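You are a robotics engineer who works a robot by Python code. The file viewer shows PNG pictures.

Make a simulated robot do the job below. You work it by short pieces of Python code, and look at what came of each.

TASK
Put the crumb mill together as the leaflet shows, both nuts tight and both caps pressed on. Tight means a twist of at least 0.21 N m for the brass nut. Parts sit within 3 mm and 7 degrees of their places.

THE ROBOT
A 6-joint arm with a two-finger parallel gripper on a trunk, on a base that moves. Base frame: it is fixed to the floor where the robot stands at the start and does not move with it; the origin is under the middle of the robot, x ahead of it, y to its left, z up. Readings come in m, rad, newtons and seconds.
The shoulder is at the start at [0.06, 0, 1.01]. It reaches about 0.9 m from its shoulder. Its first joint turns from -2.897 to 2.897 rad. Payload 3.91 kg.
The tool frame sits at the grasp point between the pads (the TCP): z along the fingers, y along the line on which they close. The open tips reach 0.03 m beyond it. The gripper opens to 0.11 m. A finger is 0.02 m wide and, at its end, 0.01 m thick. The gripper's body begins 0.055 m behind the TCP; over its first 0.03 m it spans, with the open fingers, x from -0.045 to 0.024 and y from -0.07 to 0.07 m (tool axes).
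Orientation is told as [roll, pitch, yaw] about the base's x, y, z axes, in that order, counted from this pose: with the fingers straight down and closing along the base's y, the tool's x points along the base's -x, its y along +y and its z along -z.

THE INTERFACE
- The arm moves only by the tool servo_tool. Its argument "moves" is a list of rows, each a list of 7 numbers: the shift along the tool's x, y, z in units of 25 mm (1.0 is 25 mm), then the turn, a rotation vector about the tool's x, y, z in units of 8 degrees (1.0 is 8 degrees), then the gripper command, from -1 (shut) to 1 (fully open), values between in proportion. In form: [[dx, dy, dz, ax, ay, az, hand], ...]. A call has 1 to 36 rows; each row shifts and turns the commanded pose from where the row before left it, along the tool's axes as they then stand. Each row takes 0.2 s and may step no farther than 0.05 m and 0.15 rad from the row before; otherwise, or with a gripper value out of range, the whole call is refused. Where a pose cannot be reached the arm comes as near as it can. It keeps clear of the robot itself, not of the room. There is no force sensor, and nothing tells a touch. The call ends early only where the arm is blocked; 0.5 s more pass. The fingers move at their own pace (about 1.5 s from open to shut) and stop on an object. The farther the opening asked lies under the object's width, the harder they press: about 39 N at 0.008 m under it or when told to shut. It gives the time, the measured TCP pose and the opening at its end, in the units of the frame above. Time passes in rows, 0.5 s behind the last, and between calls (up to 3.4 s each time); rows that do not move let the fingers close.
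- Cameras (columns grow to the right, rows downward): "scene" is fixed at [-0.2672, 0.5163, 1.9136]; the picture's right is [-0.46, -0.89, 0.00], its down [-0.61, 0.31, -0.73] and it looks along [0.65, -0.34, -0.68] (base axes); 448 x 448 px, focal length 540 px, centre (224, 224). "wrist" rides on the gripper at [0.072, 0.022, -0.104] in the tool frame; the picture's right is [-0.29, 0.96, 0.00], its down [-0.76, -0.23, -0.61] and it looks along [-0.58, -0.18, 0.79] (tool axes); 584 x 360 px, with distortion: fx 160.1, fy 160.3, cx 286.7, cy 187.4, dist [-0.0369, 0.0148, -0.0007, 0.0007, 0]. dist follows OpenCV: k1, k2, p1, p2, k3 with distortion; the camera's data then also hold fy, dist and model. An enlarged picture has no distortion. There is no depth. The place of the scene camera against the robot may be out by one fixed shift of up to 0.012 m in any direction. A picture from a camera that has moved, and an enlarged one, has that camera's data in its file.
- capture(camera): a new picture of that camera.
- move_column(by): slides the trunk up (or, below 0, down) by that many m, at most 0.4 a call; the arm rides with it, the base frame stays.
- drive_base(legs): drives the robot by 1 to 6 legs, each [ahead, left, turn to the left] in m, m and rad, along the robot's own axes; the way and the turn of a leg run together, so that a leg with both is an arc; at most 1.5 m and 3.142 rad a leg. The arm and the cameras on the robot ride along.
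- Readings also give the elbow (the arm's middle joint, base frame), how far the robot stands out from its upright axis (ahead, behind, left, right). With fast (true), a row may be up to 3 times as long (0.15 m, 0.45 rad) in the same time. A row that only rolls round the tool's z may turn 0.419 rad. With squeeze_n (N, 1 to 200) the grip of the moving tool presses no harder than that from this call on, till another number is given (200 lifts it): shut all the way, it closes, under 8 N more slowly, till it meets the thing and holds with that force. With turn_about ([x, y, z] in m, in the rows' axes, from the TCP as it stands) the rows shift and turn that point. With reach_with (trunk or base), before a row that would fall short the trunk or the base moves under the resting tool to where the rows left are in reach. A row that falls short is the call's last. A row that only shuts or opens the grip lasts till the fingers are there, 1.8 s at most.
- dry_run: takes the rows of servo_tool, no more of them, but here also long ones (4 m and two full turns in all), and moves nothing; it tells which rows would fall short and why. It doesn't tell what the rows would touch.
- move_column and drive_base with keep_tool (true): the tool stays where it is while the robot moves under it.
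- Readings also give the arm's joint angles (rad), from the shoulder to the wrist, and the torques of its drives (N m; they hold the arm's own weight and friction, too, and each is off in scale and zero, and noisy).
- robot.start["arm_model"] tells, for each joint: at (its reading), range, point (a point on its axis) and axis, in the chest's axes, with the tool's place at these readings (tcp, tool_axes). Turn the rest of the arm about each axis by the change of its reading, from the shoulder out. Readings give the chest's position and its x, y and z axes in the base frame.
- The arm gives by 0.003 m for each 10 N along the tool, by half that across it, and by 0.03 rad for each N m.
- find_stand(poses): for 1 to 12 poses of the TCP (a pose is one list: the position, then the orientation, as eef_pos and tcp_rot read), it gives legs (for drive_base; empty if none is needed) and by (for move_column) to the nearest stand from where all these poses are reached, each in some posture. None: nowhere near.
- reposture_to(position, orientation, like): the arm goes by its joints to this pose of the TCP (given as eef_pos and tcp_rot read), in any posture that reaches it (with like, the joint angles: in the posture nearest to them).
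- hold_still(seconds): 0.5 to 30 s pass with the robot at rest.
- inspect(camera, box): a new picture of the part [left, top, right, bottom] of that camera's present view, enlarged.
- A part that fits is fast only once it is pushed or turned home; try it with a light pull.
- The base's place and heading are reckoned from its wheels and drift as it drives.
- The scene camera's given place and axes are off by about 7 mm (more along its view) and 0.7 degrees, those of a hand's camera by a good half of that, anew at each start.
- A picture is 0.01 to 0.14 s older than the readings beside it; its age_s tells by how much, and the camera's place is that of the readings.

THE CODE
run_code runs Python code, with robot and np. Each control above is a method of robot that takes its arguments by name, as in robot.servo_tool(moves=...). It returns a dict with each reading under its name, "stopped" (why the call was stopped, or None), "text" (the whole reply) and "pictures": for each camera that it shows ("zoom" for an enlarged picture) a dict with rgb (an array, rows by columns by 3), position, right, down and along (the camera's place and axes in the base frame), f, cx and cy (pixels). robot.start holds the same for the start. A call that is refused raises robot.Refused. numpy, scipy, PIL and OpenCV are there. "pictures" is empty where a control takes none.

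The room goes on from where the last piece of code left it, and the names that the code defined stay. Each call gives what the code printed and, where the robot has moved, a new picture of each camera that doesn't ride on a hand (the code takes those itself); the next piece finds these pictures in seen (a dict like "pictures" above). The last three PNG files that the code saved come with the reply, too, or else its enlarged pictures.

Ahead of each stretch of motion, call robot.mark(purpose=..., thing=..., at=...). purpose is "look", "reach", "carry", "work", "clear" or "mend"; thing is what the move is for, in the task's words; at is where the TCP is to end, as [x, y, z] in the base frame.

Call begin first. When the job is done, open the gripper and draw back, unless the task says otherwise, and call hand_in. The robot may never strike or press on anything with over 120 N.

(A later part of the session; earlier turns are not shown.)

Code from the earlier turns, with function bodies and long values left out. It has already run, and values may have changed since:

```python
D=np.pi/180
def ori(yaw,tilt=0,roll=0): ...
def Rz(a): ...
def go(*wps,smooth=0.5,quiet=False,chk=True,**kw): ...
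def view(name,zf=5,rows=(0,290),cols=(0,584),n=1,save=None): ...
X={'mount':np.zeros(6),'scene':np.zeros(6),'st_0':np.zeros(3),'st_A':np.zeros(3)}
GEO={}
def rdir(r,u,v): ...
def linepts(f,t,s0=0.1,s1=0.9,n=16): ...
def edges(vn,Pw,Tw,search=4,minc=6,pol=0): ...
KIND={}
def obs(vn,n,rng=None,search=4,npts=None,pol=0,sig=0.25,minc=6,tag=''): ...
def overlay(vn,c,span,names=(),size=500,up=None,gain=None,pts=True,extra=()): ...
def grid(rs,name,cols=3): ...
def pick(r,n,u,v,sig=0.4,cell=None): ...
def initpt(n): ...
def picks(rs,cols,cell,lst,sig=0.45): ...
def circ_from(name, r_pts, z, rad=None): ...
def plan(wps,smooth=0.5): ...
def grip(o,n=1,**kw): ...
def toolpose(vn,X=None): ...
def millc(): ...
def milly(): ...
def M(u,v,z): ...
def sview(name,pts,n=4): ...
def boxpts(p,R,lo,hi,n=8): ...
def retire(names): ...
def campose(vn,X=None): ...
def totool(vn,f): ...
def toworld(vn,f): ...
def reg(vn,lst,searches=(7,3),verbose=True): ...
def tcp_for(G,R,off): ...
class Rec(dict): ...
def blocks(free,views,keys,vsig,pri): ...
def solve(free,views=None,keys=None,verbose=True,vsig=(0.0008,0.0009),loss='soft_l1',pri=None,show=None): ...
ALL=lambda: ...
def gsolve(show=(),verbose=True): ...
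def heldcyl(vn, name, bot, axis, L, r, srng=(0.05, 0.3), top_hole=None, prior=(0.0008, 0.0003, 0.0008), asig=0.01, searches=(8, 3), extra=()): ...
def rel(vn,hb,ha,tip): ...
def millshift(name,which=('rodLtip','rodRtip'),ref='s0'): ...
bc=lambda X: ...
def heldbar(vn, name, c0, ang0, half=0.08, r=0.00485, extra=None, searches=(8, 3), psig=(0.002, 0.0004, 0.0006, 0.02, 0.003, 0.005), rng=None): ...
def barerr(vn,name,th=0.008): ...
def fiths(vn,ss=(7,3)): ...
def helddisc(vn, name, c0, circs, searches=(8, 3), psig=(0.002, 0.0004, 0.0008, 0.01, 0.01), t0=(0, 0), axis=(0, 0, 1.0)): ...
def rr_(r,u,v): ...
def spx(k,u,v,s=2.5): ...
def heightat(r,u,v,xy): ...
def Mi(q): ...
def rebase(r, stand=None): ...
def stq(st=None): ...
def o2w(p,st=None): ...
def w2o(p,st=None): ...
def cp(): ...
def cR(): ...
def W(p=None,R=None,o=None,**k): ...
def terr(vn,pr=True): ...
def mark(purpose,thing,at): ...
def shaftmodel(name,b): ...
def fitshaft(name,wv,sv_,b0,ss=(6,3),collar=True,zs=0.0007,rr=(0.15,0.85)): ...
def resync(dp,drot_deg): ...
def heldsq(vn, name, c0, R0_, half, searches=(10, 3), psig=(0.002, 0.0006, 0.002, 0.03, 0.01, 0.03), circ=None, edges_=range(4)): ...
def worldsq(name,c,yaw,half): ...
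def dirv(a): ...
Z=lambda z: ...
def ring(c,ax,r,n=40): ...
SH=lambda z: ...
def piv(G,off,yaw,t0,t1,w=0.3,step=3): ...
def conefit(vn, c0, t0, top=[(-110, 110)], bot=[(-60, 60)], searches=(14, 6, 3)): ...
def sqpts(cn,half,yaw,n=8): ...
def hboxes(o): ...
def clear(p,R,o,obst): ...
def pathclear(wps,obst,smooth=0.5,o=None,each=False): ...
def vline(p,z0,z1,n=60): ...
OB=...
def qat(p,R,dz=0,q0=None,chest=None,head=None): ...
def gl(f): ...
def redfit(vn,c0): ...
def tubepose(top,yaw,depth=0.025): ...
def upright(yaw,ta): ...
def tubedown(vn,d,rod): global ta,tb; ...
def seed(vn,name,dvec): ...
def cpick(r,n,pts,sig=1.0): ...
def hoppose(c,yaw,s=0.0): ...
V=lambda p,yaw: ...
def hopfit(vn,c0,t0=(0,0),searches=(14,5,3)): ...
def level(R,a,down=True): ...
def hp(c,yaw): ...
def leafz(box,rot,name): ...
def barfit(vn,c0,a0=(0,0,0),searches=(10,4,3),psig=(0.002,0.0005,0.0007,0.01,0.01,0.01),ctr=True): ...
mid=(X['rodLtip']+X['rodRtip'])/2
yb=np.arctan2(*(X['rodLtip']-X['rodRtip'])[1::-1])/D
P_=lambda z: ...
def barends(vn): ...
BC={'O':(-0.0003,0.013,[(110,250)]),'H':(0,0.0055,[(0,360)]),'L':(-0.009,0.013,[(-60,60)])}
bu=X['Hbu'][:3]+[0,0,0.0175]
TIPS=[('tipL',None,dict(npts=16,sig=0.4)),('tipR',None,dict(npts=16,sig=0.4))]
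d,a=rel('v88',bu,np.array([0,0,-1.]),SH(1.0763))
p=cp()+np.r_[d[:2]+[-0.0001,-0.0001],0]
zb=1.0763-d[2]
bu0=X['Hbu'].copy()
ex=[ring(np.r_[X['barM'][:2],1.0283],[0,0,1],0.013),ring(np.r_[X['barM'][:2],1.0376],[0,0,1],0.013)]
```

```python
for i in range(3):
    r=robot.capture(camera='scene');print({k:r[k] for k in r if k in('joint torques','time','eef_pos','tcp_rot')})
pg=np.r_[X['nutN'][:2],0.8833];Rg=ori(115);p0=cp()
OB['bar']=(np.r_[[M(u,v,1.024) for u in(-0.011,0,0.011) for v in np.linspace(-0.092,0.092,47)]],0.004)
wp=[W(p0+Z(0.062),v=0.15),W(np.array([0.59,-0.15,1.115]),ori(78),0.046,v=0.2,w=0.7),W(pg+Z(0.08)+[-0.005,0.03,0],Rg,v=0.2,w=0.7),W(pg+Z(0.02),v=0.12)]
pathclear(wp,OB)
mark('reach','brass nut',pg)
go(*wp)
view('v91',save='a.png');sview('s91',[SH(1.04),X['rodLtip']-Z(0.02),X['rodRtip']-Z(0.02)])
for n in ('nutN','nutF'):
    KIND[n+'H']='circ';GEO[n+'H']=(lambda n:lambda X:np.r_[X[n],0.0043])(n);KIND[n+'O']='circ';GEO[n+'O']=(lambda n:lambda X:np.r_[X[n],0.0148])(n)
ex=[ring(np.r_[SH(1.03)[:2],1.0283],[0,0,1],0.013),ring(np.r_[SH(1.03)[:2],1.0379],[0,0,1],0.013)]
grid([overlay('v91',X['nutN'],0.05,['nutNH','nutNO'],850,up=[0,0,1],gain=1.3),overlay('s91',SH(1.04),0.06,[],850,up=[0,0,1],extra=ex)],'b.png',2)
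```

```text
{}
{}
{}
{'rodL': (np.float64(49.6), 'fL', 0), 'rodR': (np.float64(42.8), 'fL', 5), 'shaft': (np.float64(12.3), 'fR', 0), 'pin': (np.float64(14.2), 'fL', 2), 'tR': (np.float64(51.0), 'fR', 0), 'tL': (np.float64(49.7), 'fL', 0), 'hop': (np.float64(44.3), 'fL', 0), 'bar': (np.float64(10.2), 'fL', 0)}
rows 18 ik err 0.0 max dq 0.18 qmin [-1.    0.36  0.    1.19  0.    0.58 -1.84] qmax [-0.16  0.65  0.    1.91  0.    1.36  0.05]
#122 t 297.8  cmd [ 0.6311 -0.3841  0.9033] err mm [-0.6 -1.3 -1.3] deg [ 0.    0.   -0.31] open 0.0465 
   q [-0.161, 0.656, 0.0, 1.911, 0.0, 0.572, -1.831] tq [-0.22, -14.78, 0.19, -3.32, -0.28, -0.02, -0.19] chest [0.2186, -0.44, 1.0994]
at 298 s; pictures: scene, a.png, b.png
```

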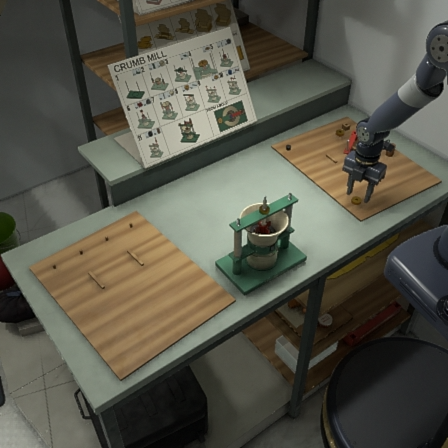

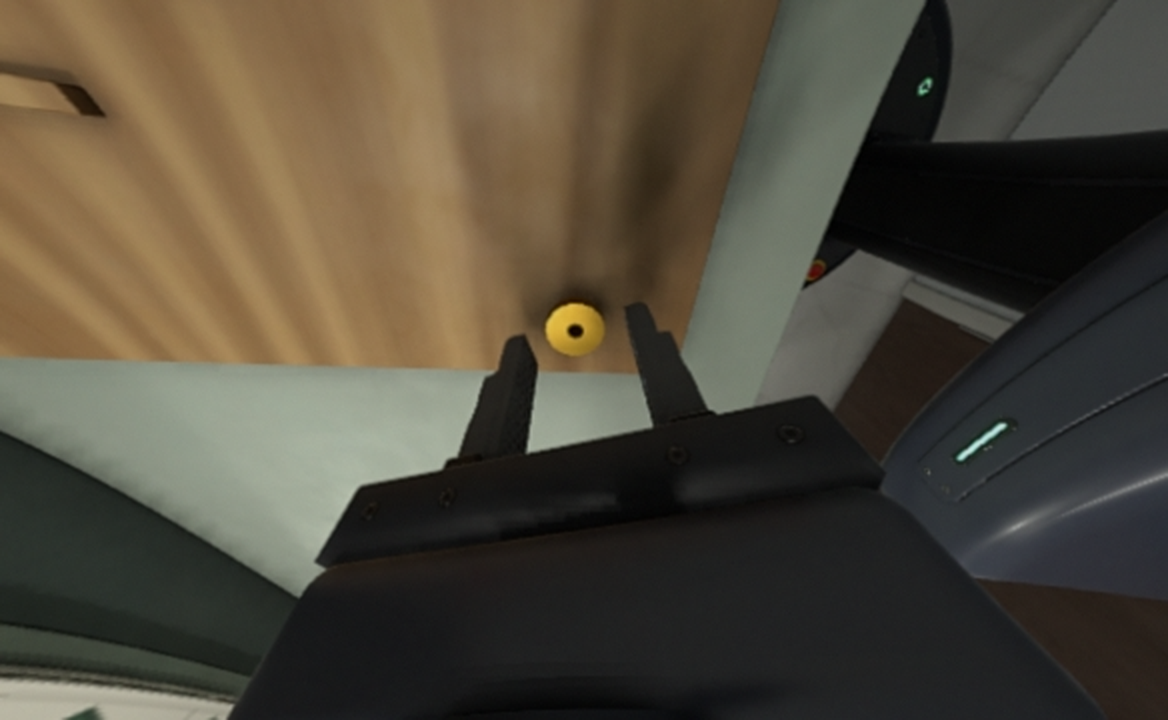

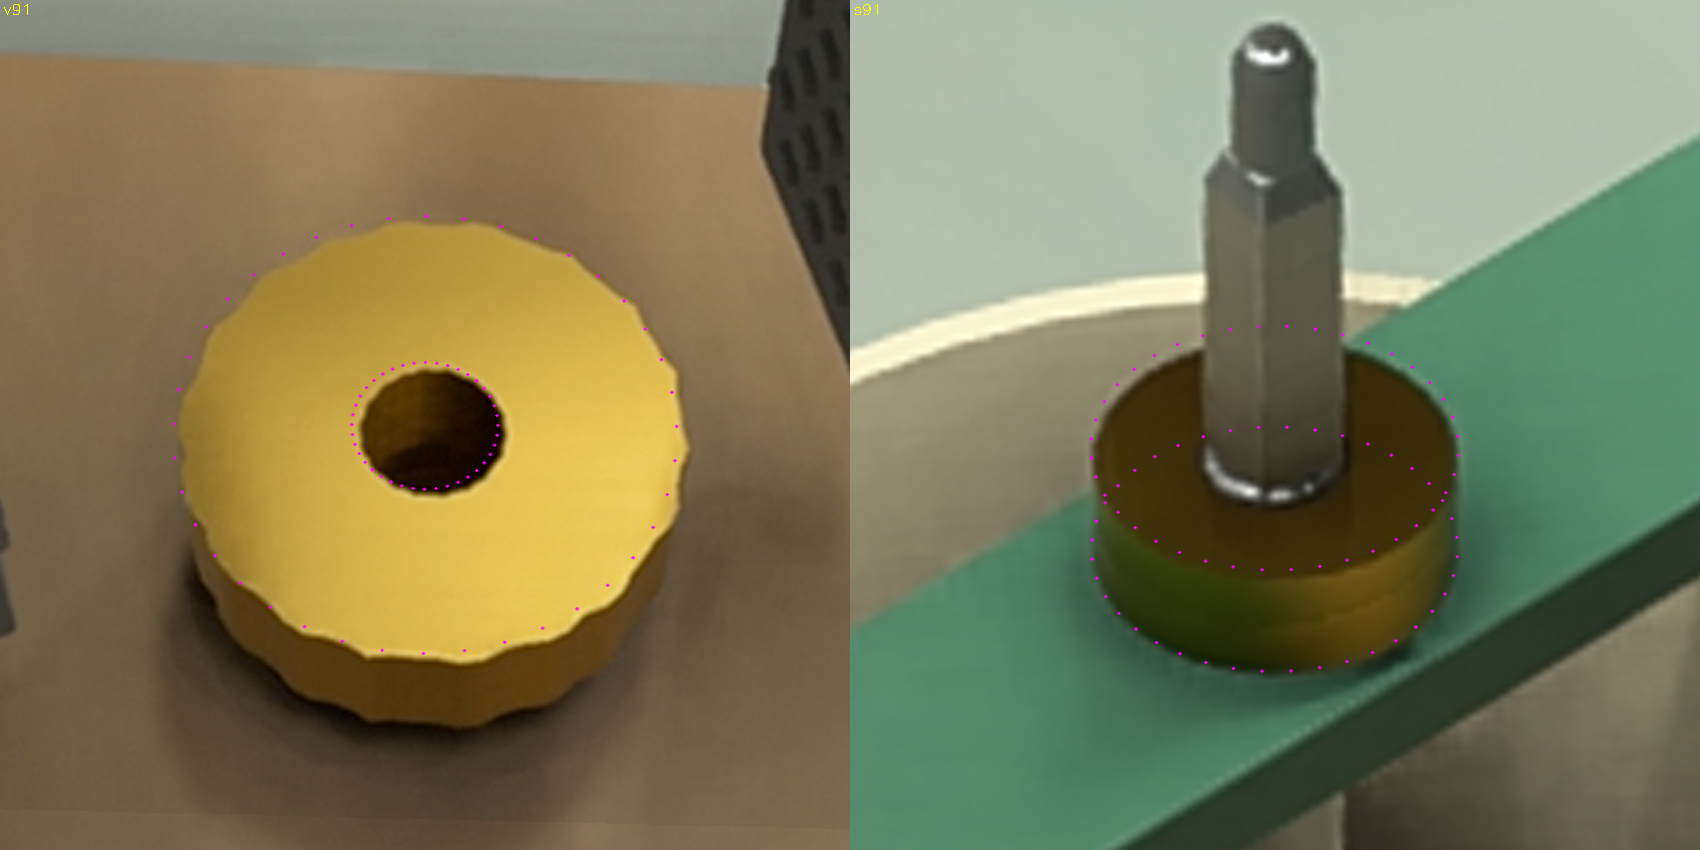

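```python
r1=overlay('v91',X['nutN'],0.05,[],850,up=[0,0,1]);seed('v91','nutN',rdir(r1,433,432))
reg('v91',[('nutNH',None,dict(npts=16,sig=0.5)),('nutNO',None,dict(npts=36,sig=0.8))],searches=(3,3));print(totool('v91',X['nutN']))
e=terr('v91',False)
go(W(pg-e*[0.9,0.9,0.5],None,0.039,v=0.05),smooth=0.3)
grip(0.021,squeeze_n=30)
mark('carry','brass nut',X['rodLtip']+Z(0.025))
go(W(cp()+Z(0.04),v=0.1),smooth=0.3)
view('v92');campose('hv92')
NC={'H':(0,0.0043,[(0,360)]),'O':(0,0.0148,[(125,235),(-55,55)])}
def nutfit(vn,c0,searches=(10,4,3),psig=(0.002,0.0004,0.0005,0.005,0.005),t0=(0,0)):
    helddisc(vn,'Hnu',c0,NC,searches=searches,psig=psig,t0=t0);return X['Hnu'][:3].copy()
nu=nutfit('v92',np.array([0,0,0.8829-0.8635]))
grid([overlay('hv92',nu,0.05,['HnuO','HnuH'],850,up=[-1,0,0],gain=1.3)],'b.png',1)
```

```text
vw_v91 [-0.47  0.23  0.36 -0.02  0.22 -0.23] +- [0.14 0.24 0.39 0.77 0.8  0.84]
cost 4.3 n 67 bad: {}
vw_v91 [-0.47  0.23  0.36 -0.03  0.22 -0.23] +- [0.14 0.24 0.39 0.77 0.8  0.84]
cost 4.2 n 67 bad: {}
v91 tool [ 0.6369 -0.3774  0.9022] -cmd mm [-1.21 -1.95 -1.13] deg [ 0.02 -0.02 -0.27]
[-0.0013 -0.0019  0.0386]
rows 4 ik err 0.0 max dq 0.02 qmin [-0.17  0.66  0.    1.9   0.    0.53 -1.83] qmax [-0.17  0.71  0.    1.91  0.    0.57 -1.83]
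#123 t 299.1  cmd [ 0.6322 -0.3824  0.8839] err mm [-1.8 -1.2 -1. ] deg [-0.07  0.16 -0.26] open 0.0391 
   q [-0.166, 0.714, 0.0, 1.906, -0.002, 0.524, -1.826] tq [0.03, -15.55, 0.39, -3.05, -0.28, -0.08, -0.11] chest [0.2187, -0.44, 1.0994]
#124 t 300.0  cmd [ 0.6322 -0.3824  0.8839] err mm [ 0.7 -2.  -0.1] deg [-0.2   0.16 -0.26] open 0.0289 
   q [-0.166, 0.716, 0.0, 1.901, -0.003, 0.529, -1.822] tq [-0.27, -15.78, 0.52, -3.48, -0.33, 0.11, -0.08] chest [0.2187, -0.44, 1.0994]
rows 4 ik err 0.0 max dq 0.04 qmin [-0.17  0.6   0.    1.9   0.    0.54 -1.83] qmax [-0.17  0.7   0.    1.9   0.    0.64 -1.83]
#125 t 301.1  cmd [ 0.6322 -0.3824  0.9239] err mm [-1.  -0.7 -1.9] deg [-0.17  0.24 -0.2 ] open 0.0289 
   q [-0.168, 0.604, 0.0, 1.901, -0.003, 0.641, -1.822] tq [0.83, -13.86, 0.44, -4.33, -0.14, 0.05, -0.17] chest [0.2186, -0.4401, 1.0994]
Hnu [-0.75 -0.1  19.3  -0.11  1.25] +- [0.19 0.07 0.31 4.34 4.59]
cost 11.7 n 52 bad: {}
at 301 s; pictures: scene, b.png
```

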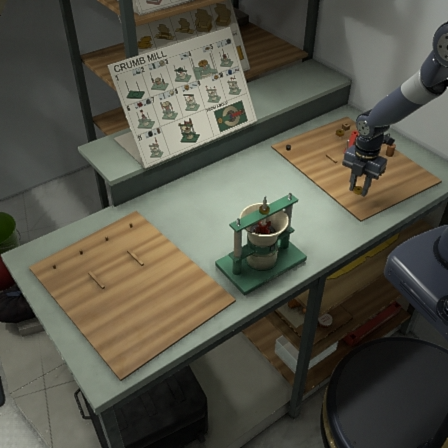

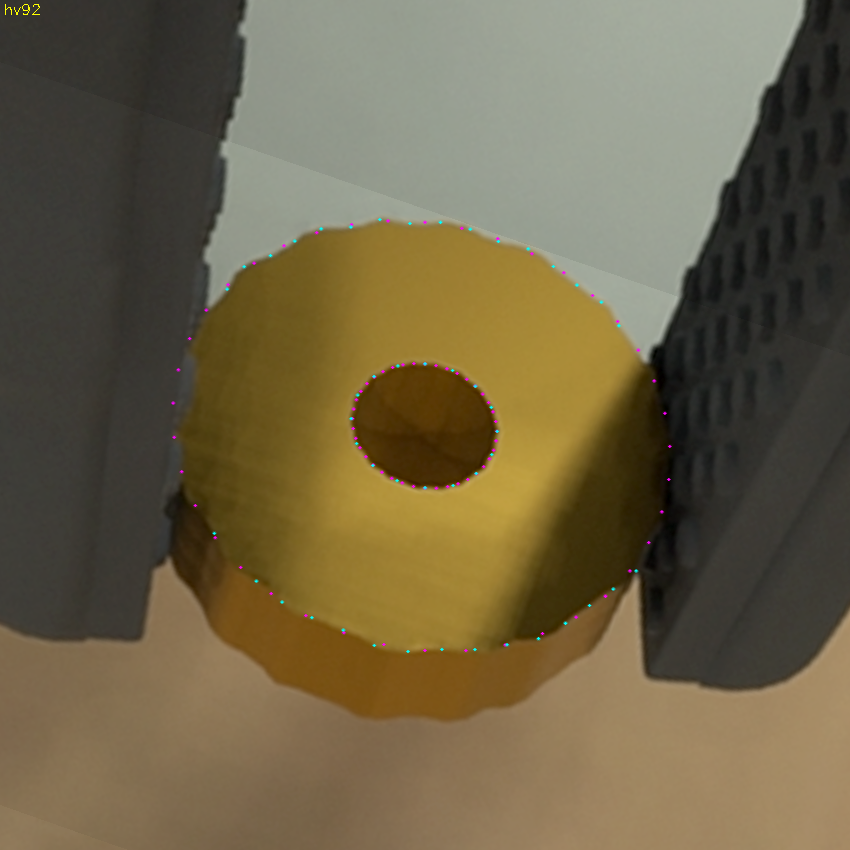

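```python
nb=nu+[0,0,0.0156];Rp=ori(227)
co=np.array([0.0002,-0.0012,0]);pt=tcp_for(X['rodLtip']+Z(0.0055),Rp,nb)-co
print(qat(pt,Rp,q0=[-1,0.7,0,1.2,0,1.2,-2.5]))
wp=[W(np.array([0.625,-0.30,1.06]),ori(143),v=0.2,w=0.7),W(np.array([0.58,-0.10,1.135]),ori(186),v=0.22,w=0.7),W(np.r_[pt[:2]+[0.002,-0.008],1.13],ori(220),v=0.2,w=0.7),W(pt+Z(0.012),Rp,v=0.1),W(pt,v=0.05)]
pathclear(wp,OB);pp=plan(wp);print(np.array([(o2w(p)+stq()[0]@R@nb-SH(1.0763))*1000 for p,R,o in pp]).round(0)[7:])
go(*wp)
view('v93',save='a.png');sview('s93',[X['rodLtip']])
grid([overlay('v93',X['rodRtip'],0.04,['tipR'],600,up=[0,0,1],gain=1.2),overlay('v93',X['rodLtip']-Z(0.01),0.05,['tipL','rodL'],600,up=[0,0,1],gain=1.2),overlay('v93',SH(1.06),0.05,[],600,up=[0,0,1],gain=1.4,extra=[ring(SH(1.0763),[0,0,1],0.0015)])],'b.png',3)
```

```text
(array([-1.09,  0.82,  0.91,  0.  ,  1.42, -2.86]), 0.0)
{'rodL': (np.float64(12.5), 'fL', 18), 'rodR': (np.float64(50.9), 'fR', 9), 'shaft': (np.float64(34.3), 'fL', 12), 'pin': (np.float64(27.1), 'fL', 12), 'tR': (np.float64(74.9), 'fR', 9), 'tL': (np.float64(35.0), 'fL', 18), 'hop': (np.float64(53.4), 'fL', 18), 'bar': (np.float64(27.9), 'fL', 18)}
[[  42. -186.  -12.]
 [  33. -149.    2.]
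 [  25. -112.   15.]
 [  17.  -74.   21.]
 [  10.  -36.   22.]
 [   2.    2.   21.]
 [  -5.   39.   19.]
 [ -11.   65.   11.]
 [ -13.   77.   -3.]
 [ -14.   79.  -16.]
 [ -14.   80.  -23.]
 [ -14.   80.  -25.]]
rows 19 ik err 0.0 max dq 0.12 qmin [-1.09  0.32  0.    0.87  0.    0.66 -2.86] qmax [-0.18  0.82  0.    1.9   0.    1.49 -1.84]
#126 t 305.7  cmd [0.5467 0.065  1.0859] err mm [ 0.1 -0.8 -2.1] deg [-0.08 -0.08 -0.35] open 0.0289 
   q [-1.089, 0.806, 0.0, 0.923, -0.002, 1.41, -2.855] tq [0.85, -21.88, 0.41, -7.36, -0.18, 0.01, -0.23] chest [0.219, -0.4383, 1.099]
at 306 s; pictures: scene, a.png, b.png
```

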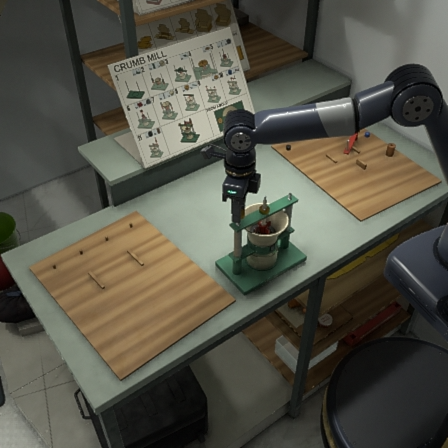

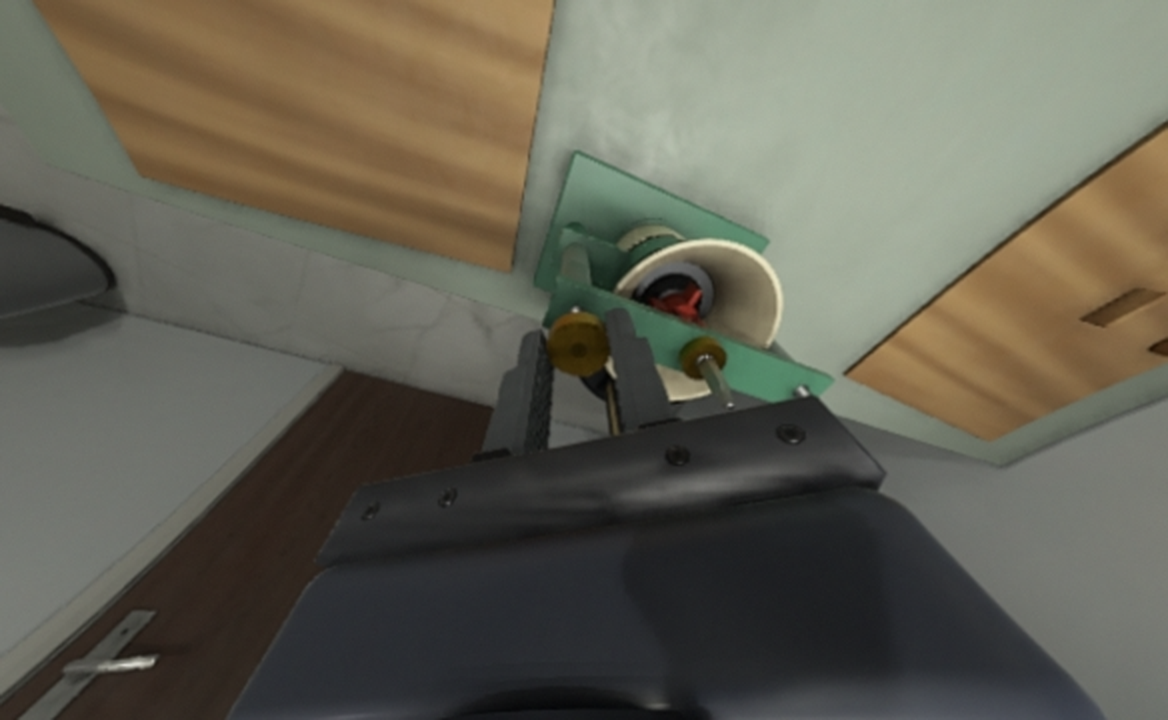

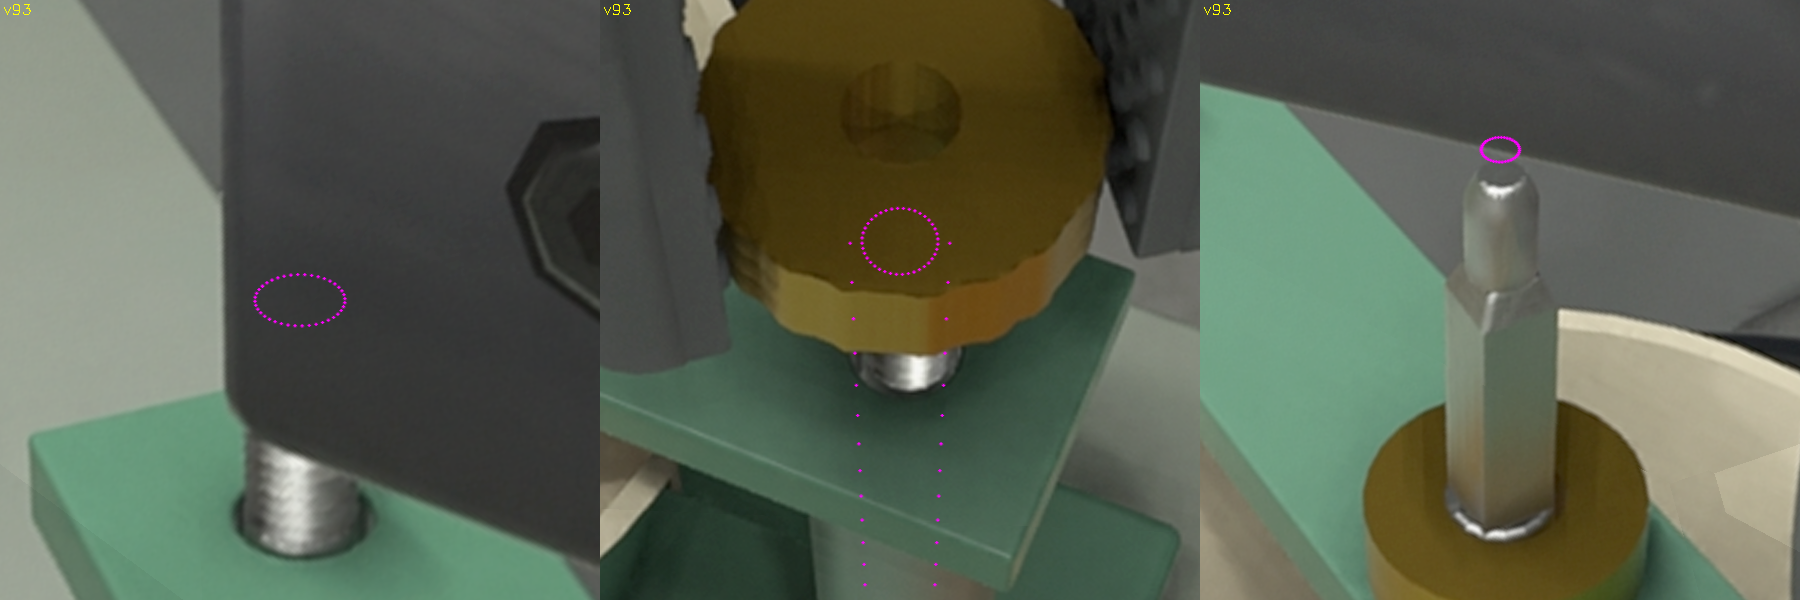

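```python
X['bw']=np.r_[SH(1.03)[:2],1.0282,yb*D,0.015,0.096]
def bwp(X,a,b,dz=0): return X['bw'][:3]+Rz(X['bw'][3])@[a,b,dz]
# a along the bar (towards left rod), b across (positive = towards the robot)
for n,fn in {'bwN':lambda X:np.r_[bwp(X,-0.096,X['bw'][4],-0.0003),bwp(X,0.096,X['bw'][4],-0.0003)],'bwF':lambda X:np.r_[bwp(X,-0.096,-X['bw'][4],-0.0003),bwp(X,0.096,-X['bw'][4],-0.0003)],
 'bwL':lambda X:np.r_[bwp(X,X['bw'][5],-0.015,-0.0003),bwp(X,X['bw'][5],0.015,-0.0003)],'bwR':lambda X:np.r_[bwp(X,-X['bw'][5],-0.015,-0.0003),bwp(X,-X['bw'][5],0.015,-0.0003)]}.items(): KIND[n]='line';GEO[n]=fn
for n,a in (('bwHL',0.08),('bwHR',-0.08)): KIND[n]='circ';GEO[n]=(lambda a:lambda X:np.r_[bwp(X,a,0),0.0049])(a)
BW=['bwN','bwF','bwL','bwR','bwHL','bwHR']
grid([overlay('s91',M(0,0.07,1.03),0.07,BW,600,up=[0,0,1]),overlay('s91',M(0,-0.07,1.03),0.07,BW,600,up=[0,0,1]),overlay('v90',M(0,-0.07,1.03),0.07,BW+['tipR'],600,up=[0,0,1]),overlay('v93',M(0,0.07,1.03),0.07,BW,600,up=[0,0,1],gain=1.4),overlay('v93',M(0,-0.03,1.03),0.12,BW,600,up=[0,0,1]),overlay('s93',M(0,0.08,1.045),0.06,BW+['tipL'],600,up=[0,0,1],extra=[ring(toworld('v93',nu),[0,0,1],0.015),ring(toworld('v93',nu+[0,0,0.0093]),[0,0,1],0.015)])],'b.png',3)
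```

```text
at 306 s; pictures: b.png
```

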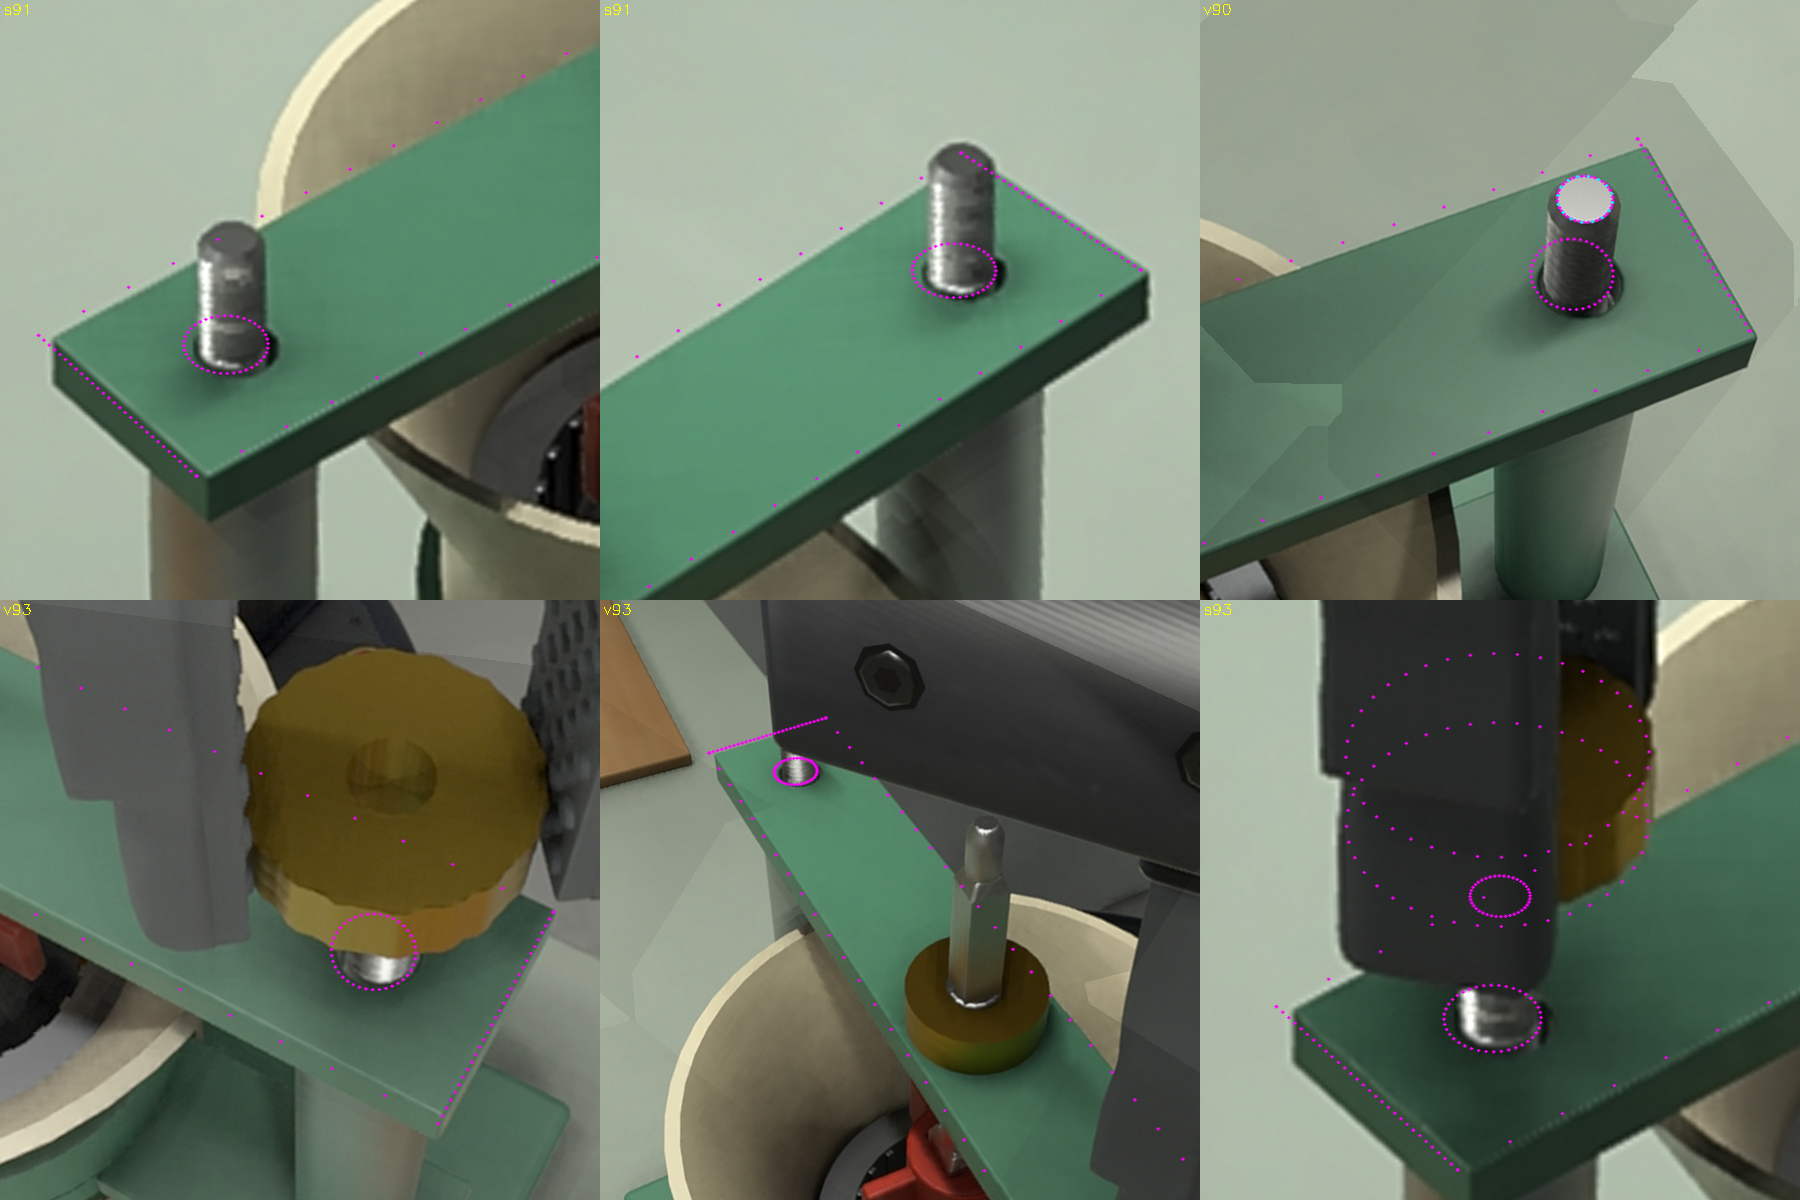

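```python
for n,(sa,sb) in {'bLF':(1,-1),'bLN':(1,1),'bRF':(-1,-1),'bRN':(-1,1)}.items(): GEO[n]=(lambda sa,sb:lambda X:bwp(X,sa*X['bw'][5],sb*X['bw'][4]))(sa,sb)
rs=[overlay('s91',M(0,0.07,1.03),0.07,[],600,up=[0,0,1]),overlay('s91',M(0,-0.07,1.03),0.07,[],600,up=[0,0,1]),overlay('v90',M(0,-0.07,1.03),0.07,[],600,up=[0,0,1]),overlay('v93',M(0,0.07,1.03),0.07,[],600,up=[0,0,1]),overlay('v93',M(0,-0.03,1.03),0.12,[],600,up=[0,0,1])]
picks(rs,3,600,[('bLF',55,343),('bLN',208,476),('bRN',1146,271),('bRF',1646,149),('bRN',1755,336),('bLF',439,1113),('bLN',553,912),('bRF',716,757),('sh2T',986,823)],sig=0.8)
X['vw_v93']=np.zeros(6)
solve(['bw','vw_v93','vw_v90'],views=['s91','v90','v93'],pri={'d':lambda X:np.r_[(X['bw'][4]-0.0147)/0.0003,(X['bw'][2]-1.0282)/0.0004]},vsig=(0.0012,0.0012))
terr('v93')
nu=nutfit('v93',nu,searches=(4,3),psig=(0.0005,0.0004,0.0004,0.005,0.005));nb=nu+[0,0,0.0156]
d,a=rel('v93',nb,np.array([0,0,-1.]),X['rodLtip'])
ex=[ring(toworld('v93',nu),[0,0,1],0.015),ring(toworld('v93',nu+[0,0,0.0093]),[0,0,1],0.015)];er=[ring(np.r_[X['rodLtip'][:2],1.0282],[0,0,1],0.004)]
grid([overlay('v93',M(0,0.08,1.03),0.04,BW,850,up=[0,0,1],gain=1.4,extra=er),overlay('s93',M(0,0.08,1.045),0.06,BW+['tipL'],850,up=[0,0,1],extra=ex+er,gain=1.3)],'b.png',2)
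```

```text
bw [ 557.37   -8.95 1028.17 1734.41   14.52   95.66] +- [0.15 0.14 0.23 1.27 0.09 0.14]
vw_v93 [-0.25 -0.48  1.59 -0.77  0.68 -0.19] +- [0.27 0.35 0.43 1.12 1.16 0.9 ]
vw_v90 [ 0.06  0.15  0.24 -0.25 -0.28  0.55] +- [0.31 0.17 0.44 0.84 0.92 1.09]
cost 9.8 n 86 bad: {}
v93 tool [0.5454 0.0704 1.0855] -cmd mm [-0.02 -1.56 -0.36] deg [-0.03 -0.14 -0.32]
Hnu [-0.58 -0.06 18.95 -4.46  2.61] +- [0.22 0.08 0.35 5.97 5.2 ]
cost 24.1 n 45 bad: {('hv93', 'HnuO1'): 2.1}
bottom-tip mm [ 0.01 -0.27  5.49] axis tilt deg [-0.14  0.03]
at 306 s; pictures: b.png
```

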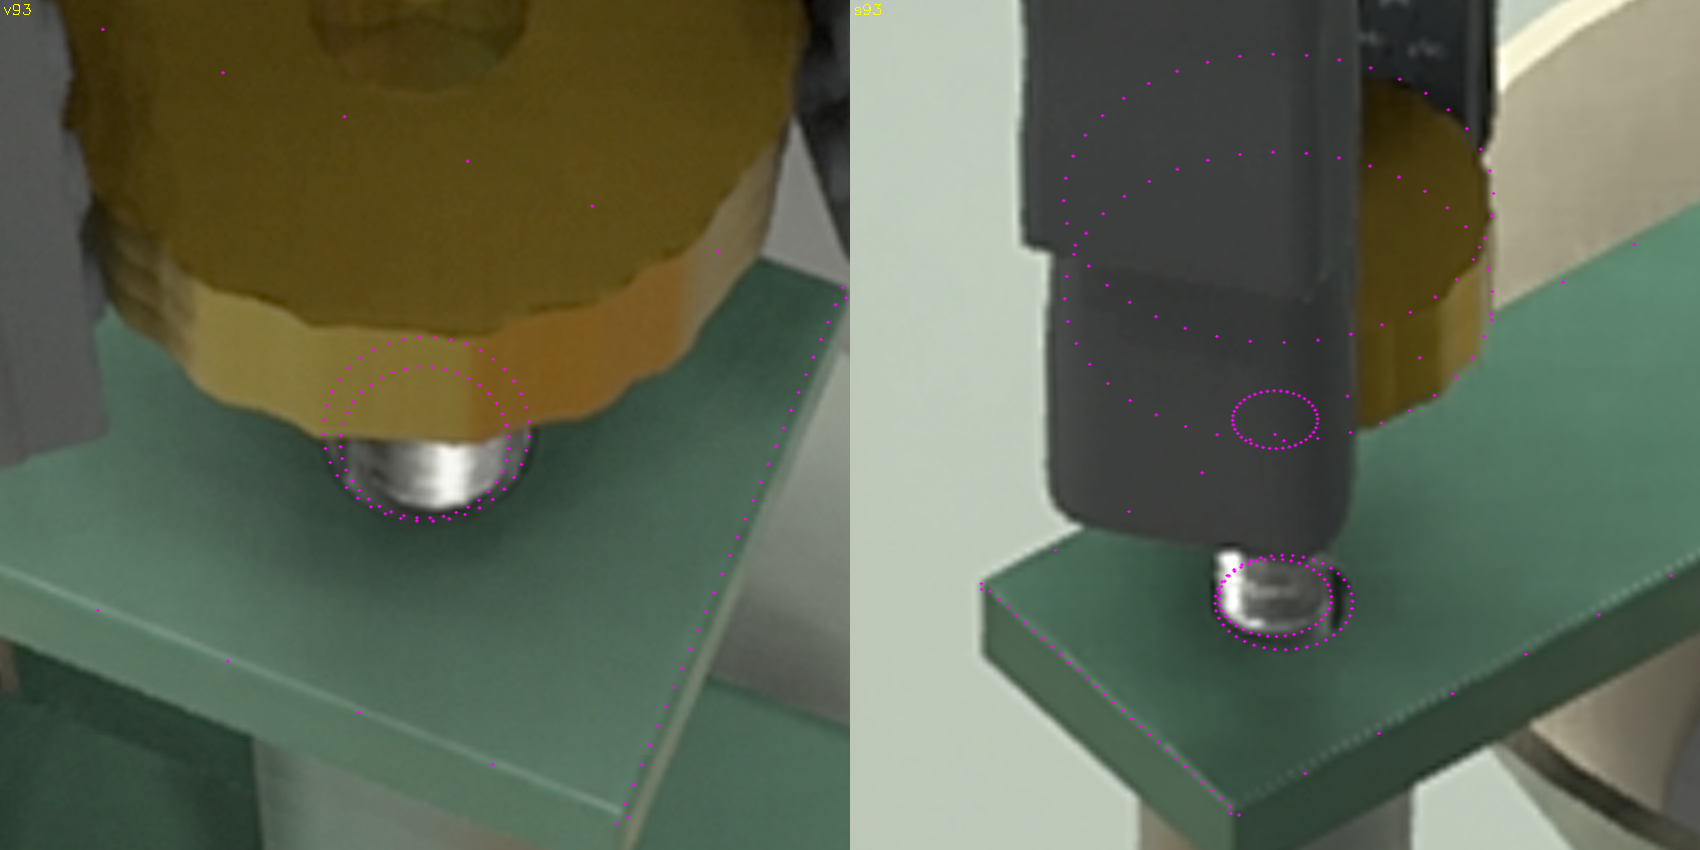

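```python
def nutlook(vn,rod,save=None):
    view(vn,save=save);sview('s'+vn[1:],[X[rod]-Z(0.005)])
    n1=nutfit(vn,nu,searches=(8,4,3),psig=(0.0004,0.0004,0.003,0.01,0.01));print('in hand',(n1*1000).round(2),'moved',((n1-nu)*1000).round(2))
    return n1
p=cp()+np.r_[d[:2],0]
go(W(p-Z(0.002),T=0.25),W(p+Z(d[2]-0.008),v=0.022),smooth=0.25)
n1=nutlook('v94','rodLtip')
grid([overlay('hv94',nu+[0,0,0.005],0.05,['HnuO','HnuH'],850,up=[-1,0,0],gain=1.5),overlay('s94',M(0,0.08,1.045),0.06,BW+['tipL'],850,up=[0,0,1],gain=1.3,extra=[ring(np.r_[X['rodLtip'][:2],z],[0,0,1],0.015) for z in (1.053,1.0437)])],'b.png',2)
```

```text
rows 6 ik err 0.0 max dq 0.01 qmin [-1.09  0.81  0.    0.91  0.    1.38 -2.86] qmax [-1.09  0.82  0.    0.94  0.    1.42 -2.86]
#127 t 307.2  cmd [0.5467 0.0652 1.0724] err mm [ 0.1 -1.9 -1.6] deg [-0.08 -0.08 -0.35] open 0.0289 
   q [-1.089, 0.817, 0.0, 0.944, -0.002, 1.377, -2.855] tq [0.03, -21.48, 0.41, -7.55, -0.26, 0.03, -0.12] chest [0.219, -0.4382, 1.099]
Hnu [-0.44 -0.02 18.77 -1.17  8.63] +- [0.28 0.09 0.45 7.5  9.11]
cost 24.8 n 49 bad: {('hv94', 'HnuO0'): 1.8, ('hv94', 'HnuO1'): 1.7}
in hand [-0.44 -0.02 18.77] moved [ 0.13  0.04 -0.18]
at 307 s; pictures: scene, b.png
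```

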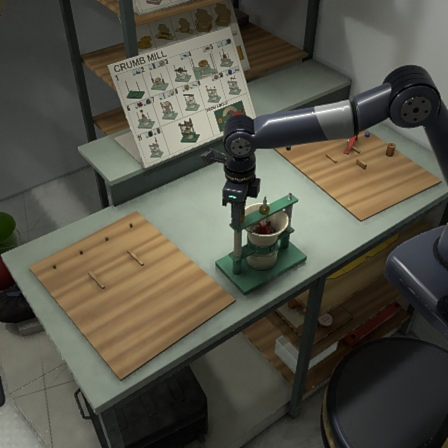

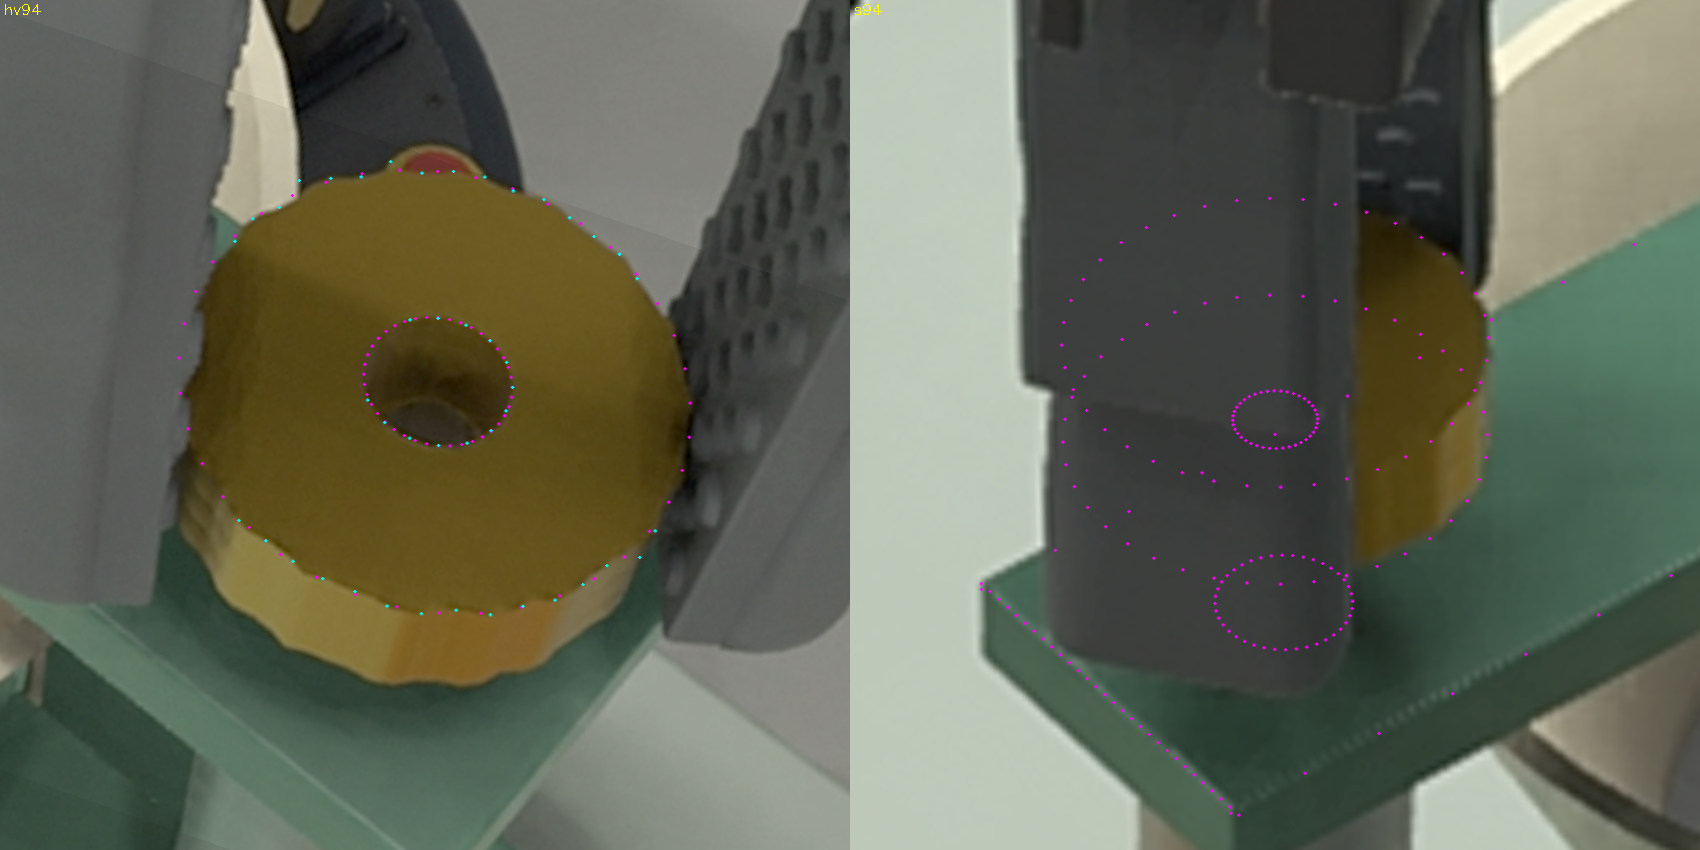

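```python
go(W(cp()-Z(0.0075),v=0.015),smooth=0.2)
n1=nutlook('v95','rodLtip')
def depthrings(n,deps): return [ring(n+[0,0,dz],[0,0,1],0.003,24) for dz in deps]
grid([overlay('hv95',nu,0.025,['HnuO','HnuH'],850,up=[-1,0,0],gain=1.5,extra=depthrings(n1,[0.0,0.002])),overlay('s95',M(0,0.08,1.045),0.06,BW+['tipL'],850,up=[0,0,1],gain=1.3,extra=[ring(np.r_[X['rodLtip'][:2],z],[0,0,1],0.015) for z in (1.0463,1.037)])],'b.png',2)
```

```text
rows 4 ik err 0.0 max dq 0.01 qmin [-1.09  0.82  0.    0.94  0.    1.37 -2.86] qmax [-1.09  0.83  0.    0.95  0.    1.38 -2.86]
#128 t 308.2  cmd [0.5467 0.0652 1.0649] err mm [ 0.  -1.3  1.2] deg [ 0.25 -0.16 -0.29] open 0.0289 
   q [-1.089, 0.82, 0.0, 0.953, 0.0, 1.361, -2.857] tq [1.35, -16.7, 0.3, -3.58, -0.67, 0.36, -0.13] chest [0.2187, -0.4383, 1.0992]
Hnu [-0.26 -0.04 19.01 -3.43  9.14] +- [0.3  0.09 0.49 8.15 9.15]
cost 25.9 n 52 bad: {('hv95', 'HnuO0'): 1.9, ('hv95', 'HnuO1'): 1.6}
in hand [-0.26 -0.04 19.01] moved [0.31 0.03 0.05]
at 308 s; pictures: scene, b.png
```

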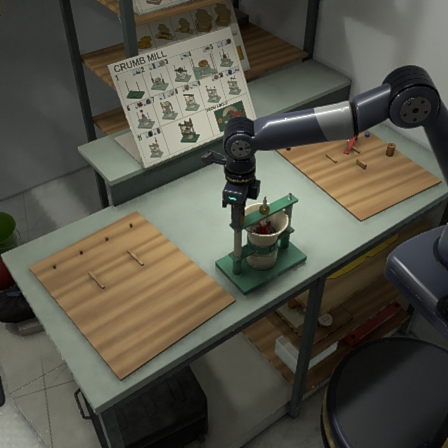

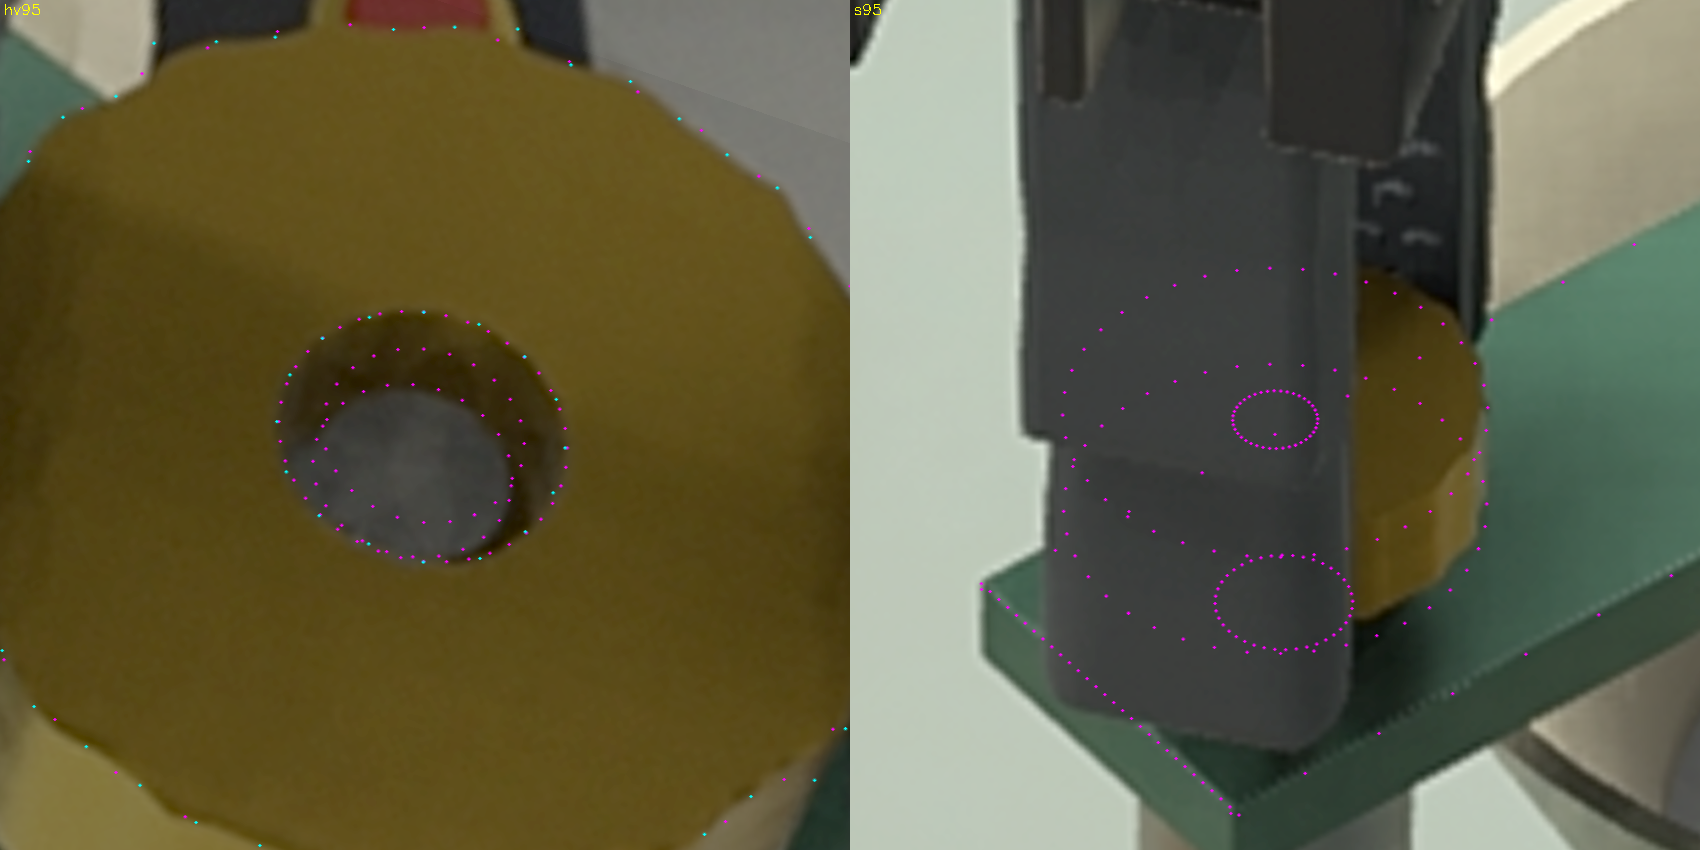

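```python
def turn(deg,off,dz=0,w=0.68,o=None,smooth=0.2,**kw):
    # clockwise (seen from above) about the vertical through the tool-frame point off
    p0,Rq=cp(),cR();c=p0+Rq@np.array(off);n=max(int(np.ceil(abs(deg)/7)),1);wp=[]
    for s in np.arange(1,n+1)/n:
        R=Rz(-deg*s*D)@Rq;wp.append(W(c-R@np.array(off)+Z(dz*s),R,o,w=w))
    return go(*wp,smooth=smooth,**kw)
mark('work','brass nut',cp()-Z(0.002))
noff=np.array([-0.0005,0,0.019])
turn(130,noff,dz=0.0)
n1=nutlook('v96','rodLtip')
def nutpics(vn,n1,rod,z):
    grid([overlay('h'+vn,nu,0.04,['HnuO','HnuH'],850,up=[-1,0,0],gain=1.5,extra=depthrings(n1,[0.0,0.002])),overlay('s'+vn[1:],X[rod]-Z(0.005),0.06,BW+['tipL','tipR'],850,up=[0,0,1],gain=1.3,extra=[ring(np.r_[X[rod][:2],zz],[0,0,1],0.015) for zz in (z,z-0.0093)])],'b.png',2)
nutpics('v96',n1,'rodLtip',1.0463)
```

```text
rows 19 ik err 0.0 max dq 0.13 qmin [-1.09  0.83  0.    0.95  0.    1.36 -2.8 ] qmax [-1.09  0.83  0.    0.95  0.    1.37 -0.59]
#129 t 312.3  cmd [0.5464 0.0644 1.0649] err mm [ 0.5 -2.  -0.1] deg [0.11 0.01 0.32] open 0.0273 
   q [-1.087, 0.819, 0.0, 0.96, 0.002, 1.36, -0.602] tq [0.2, -19.71, 0.46, -4.99, -0.29, 0.55, -0.15] chest [0.219, -0.4382, 1.0991]
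Hnu [-0.83  0.15 17.07 14.84 -0.65] +- [ 0.33  0.1   0.54 10.29  6.84]
cost 18.7 n 47 bad: {}
in hand [-0.83  0.15 17.07] moved [-0.25  0.21 -1.88]
at 312 s; pictures: scene, b.png
```

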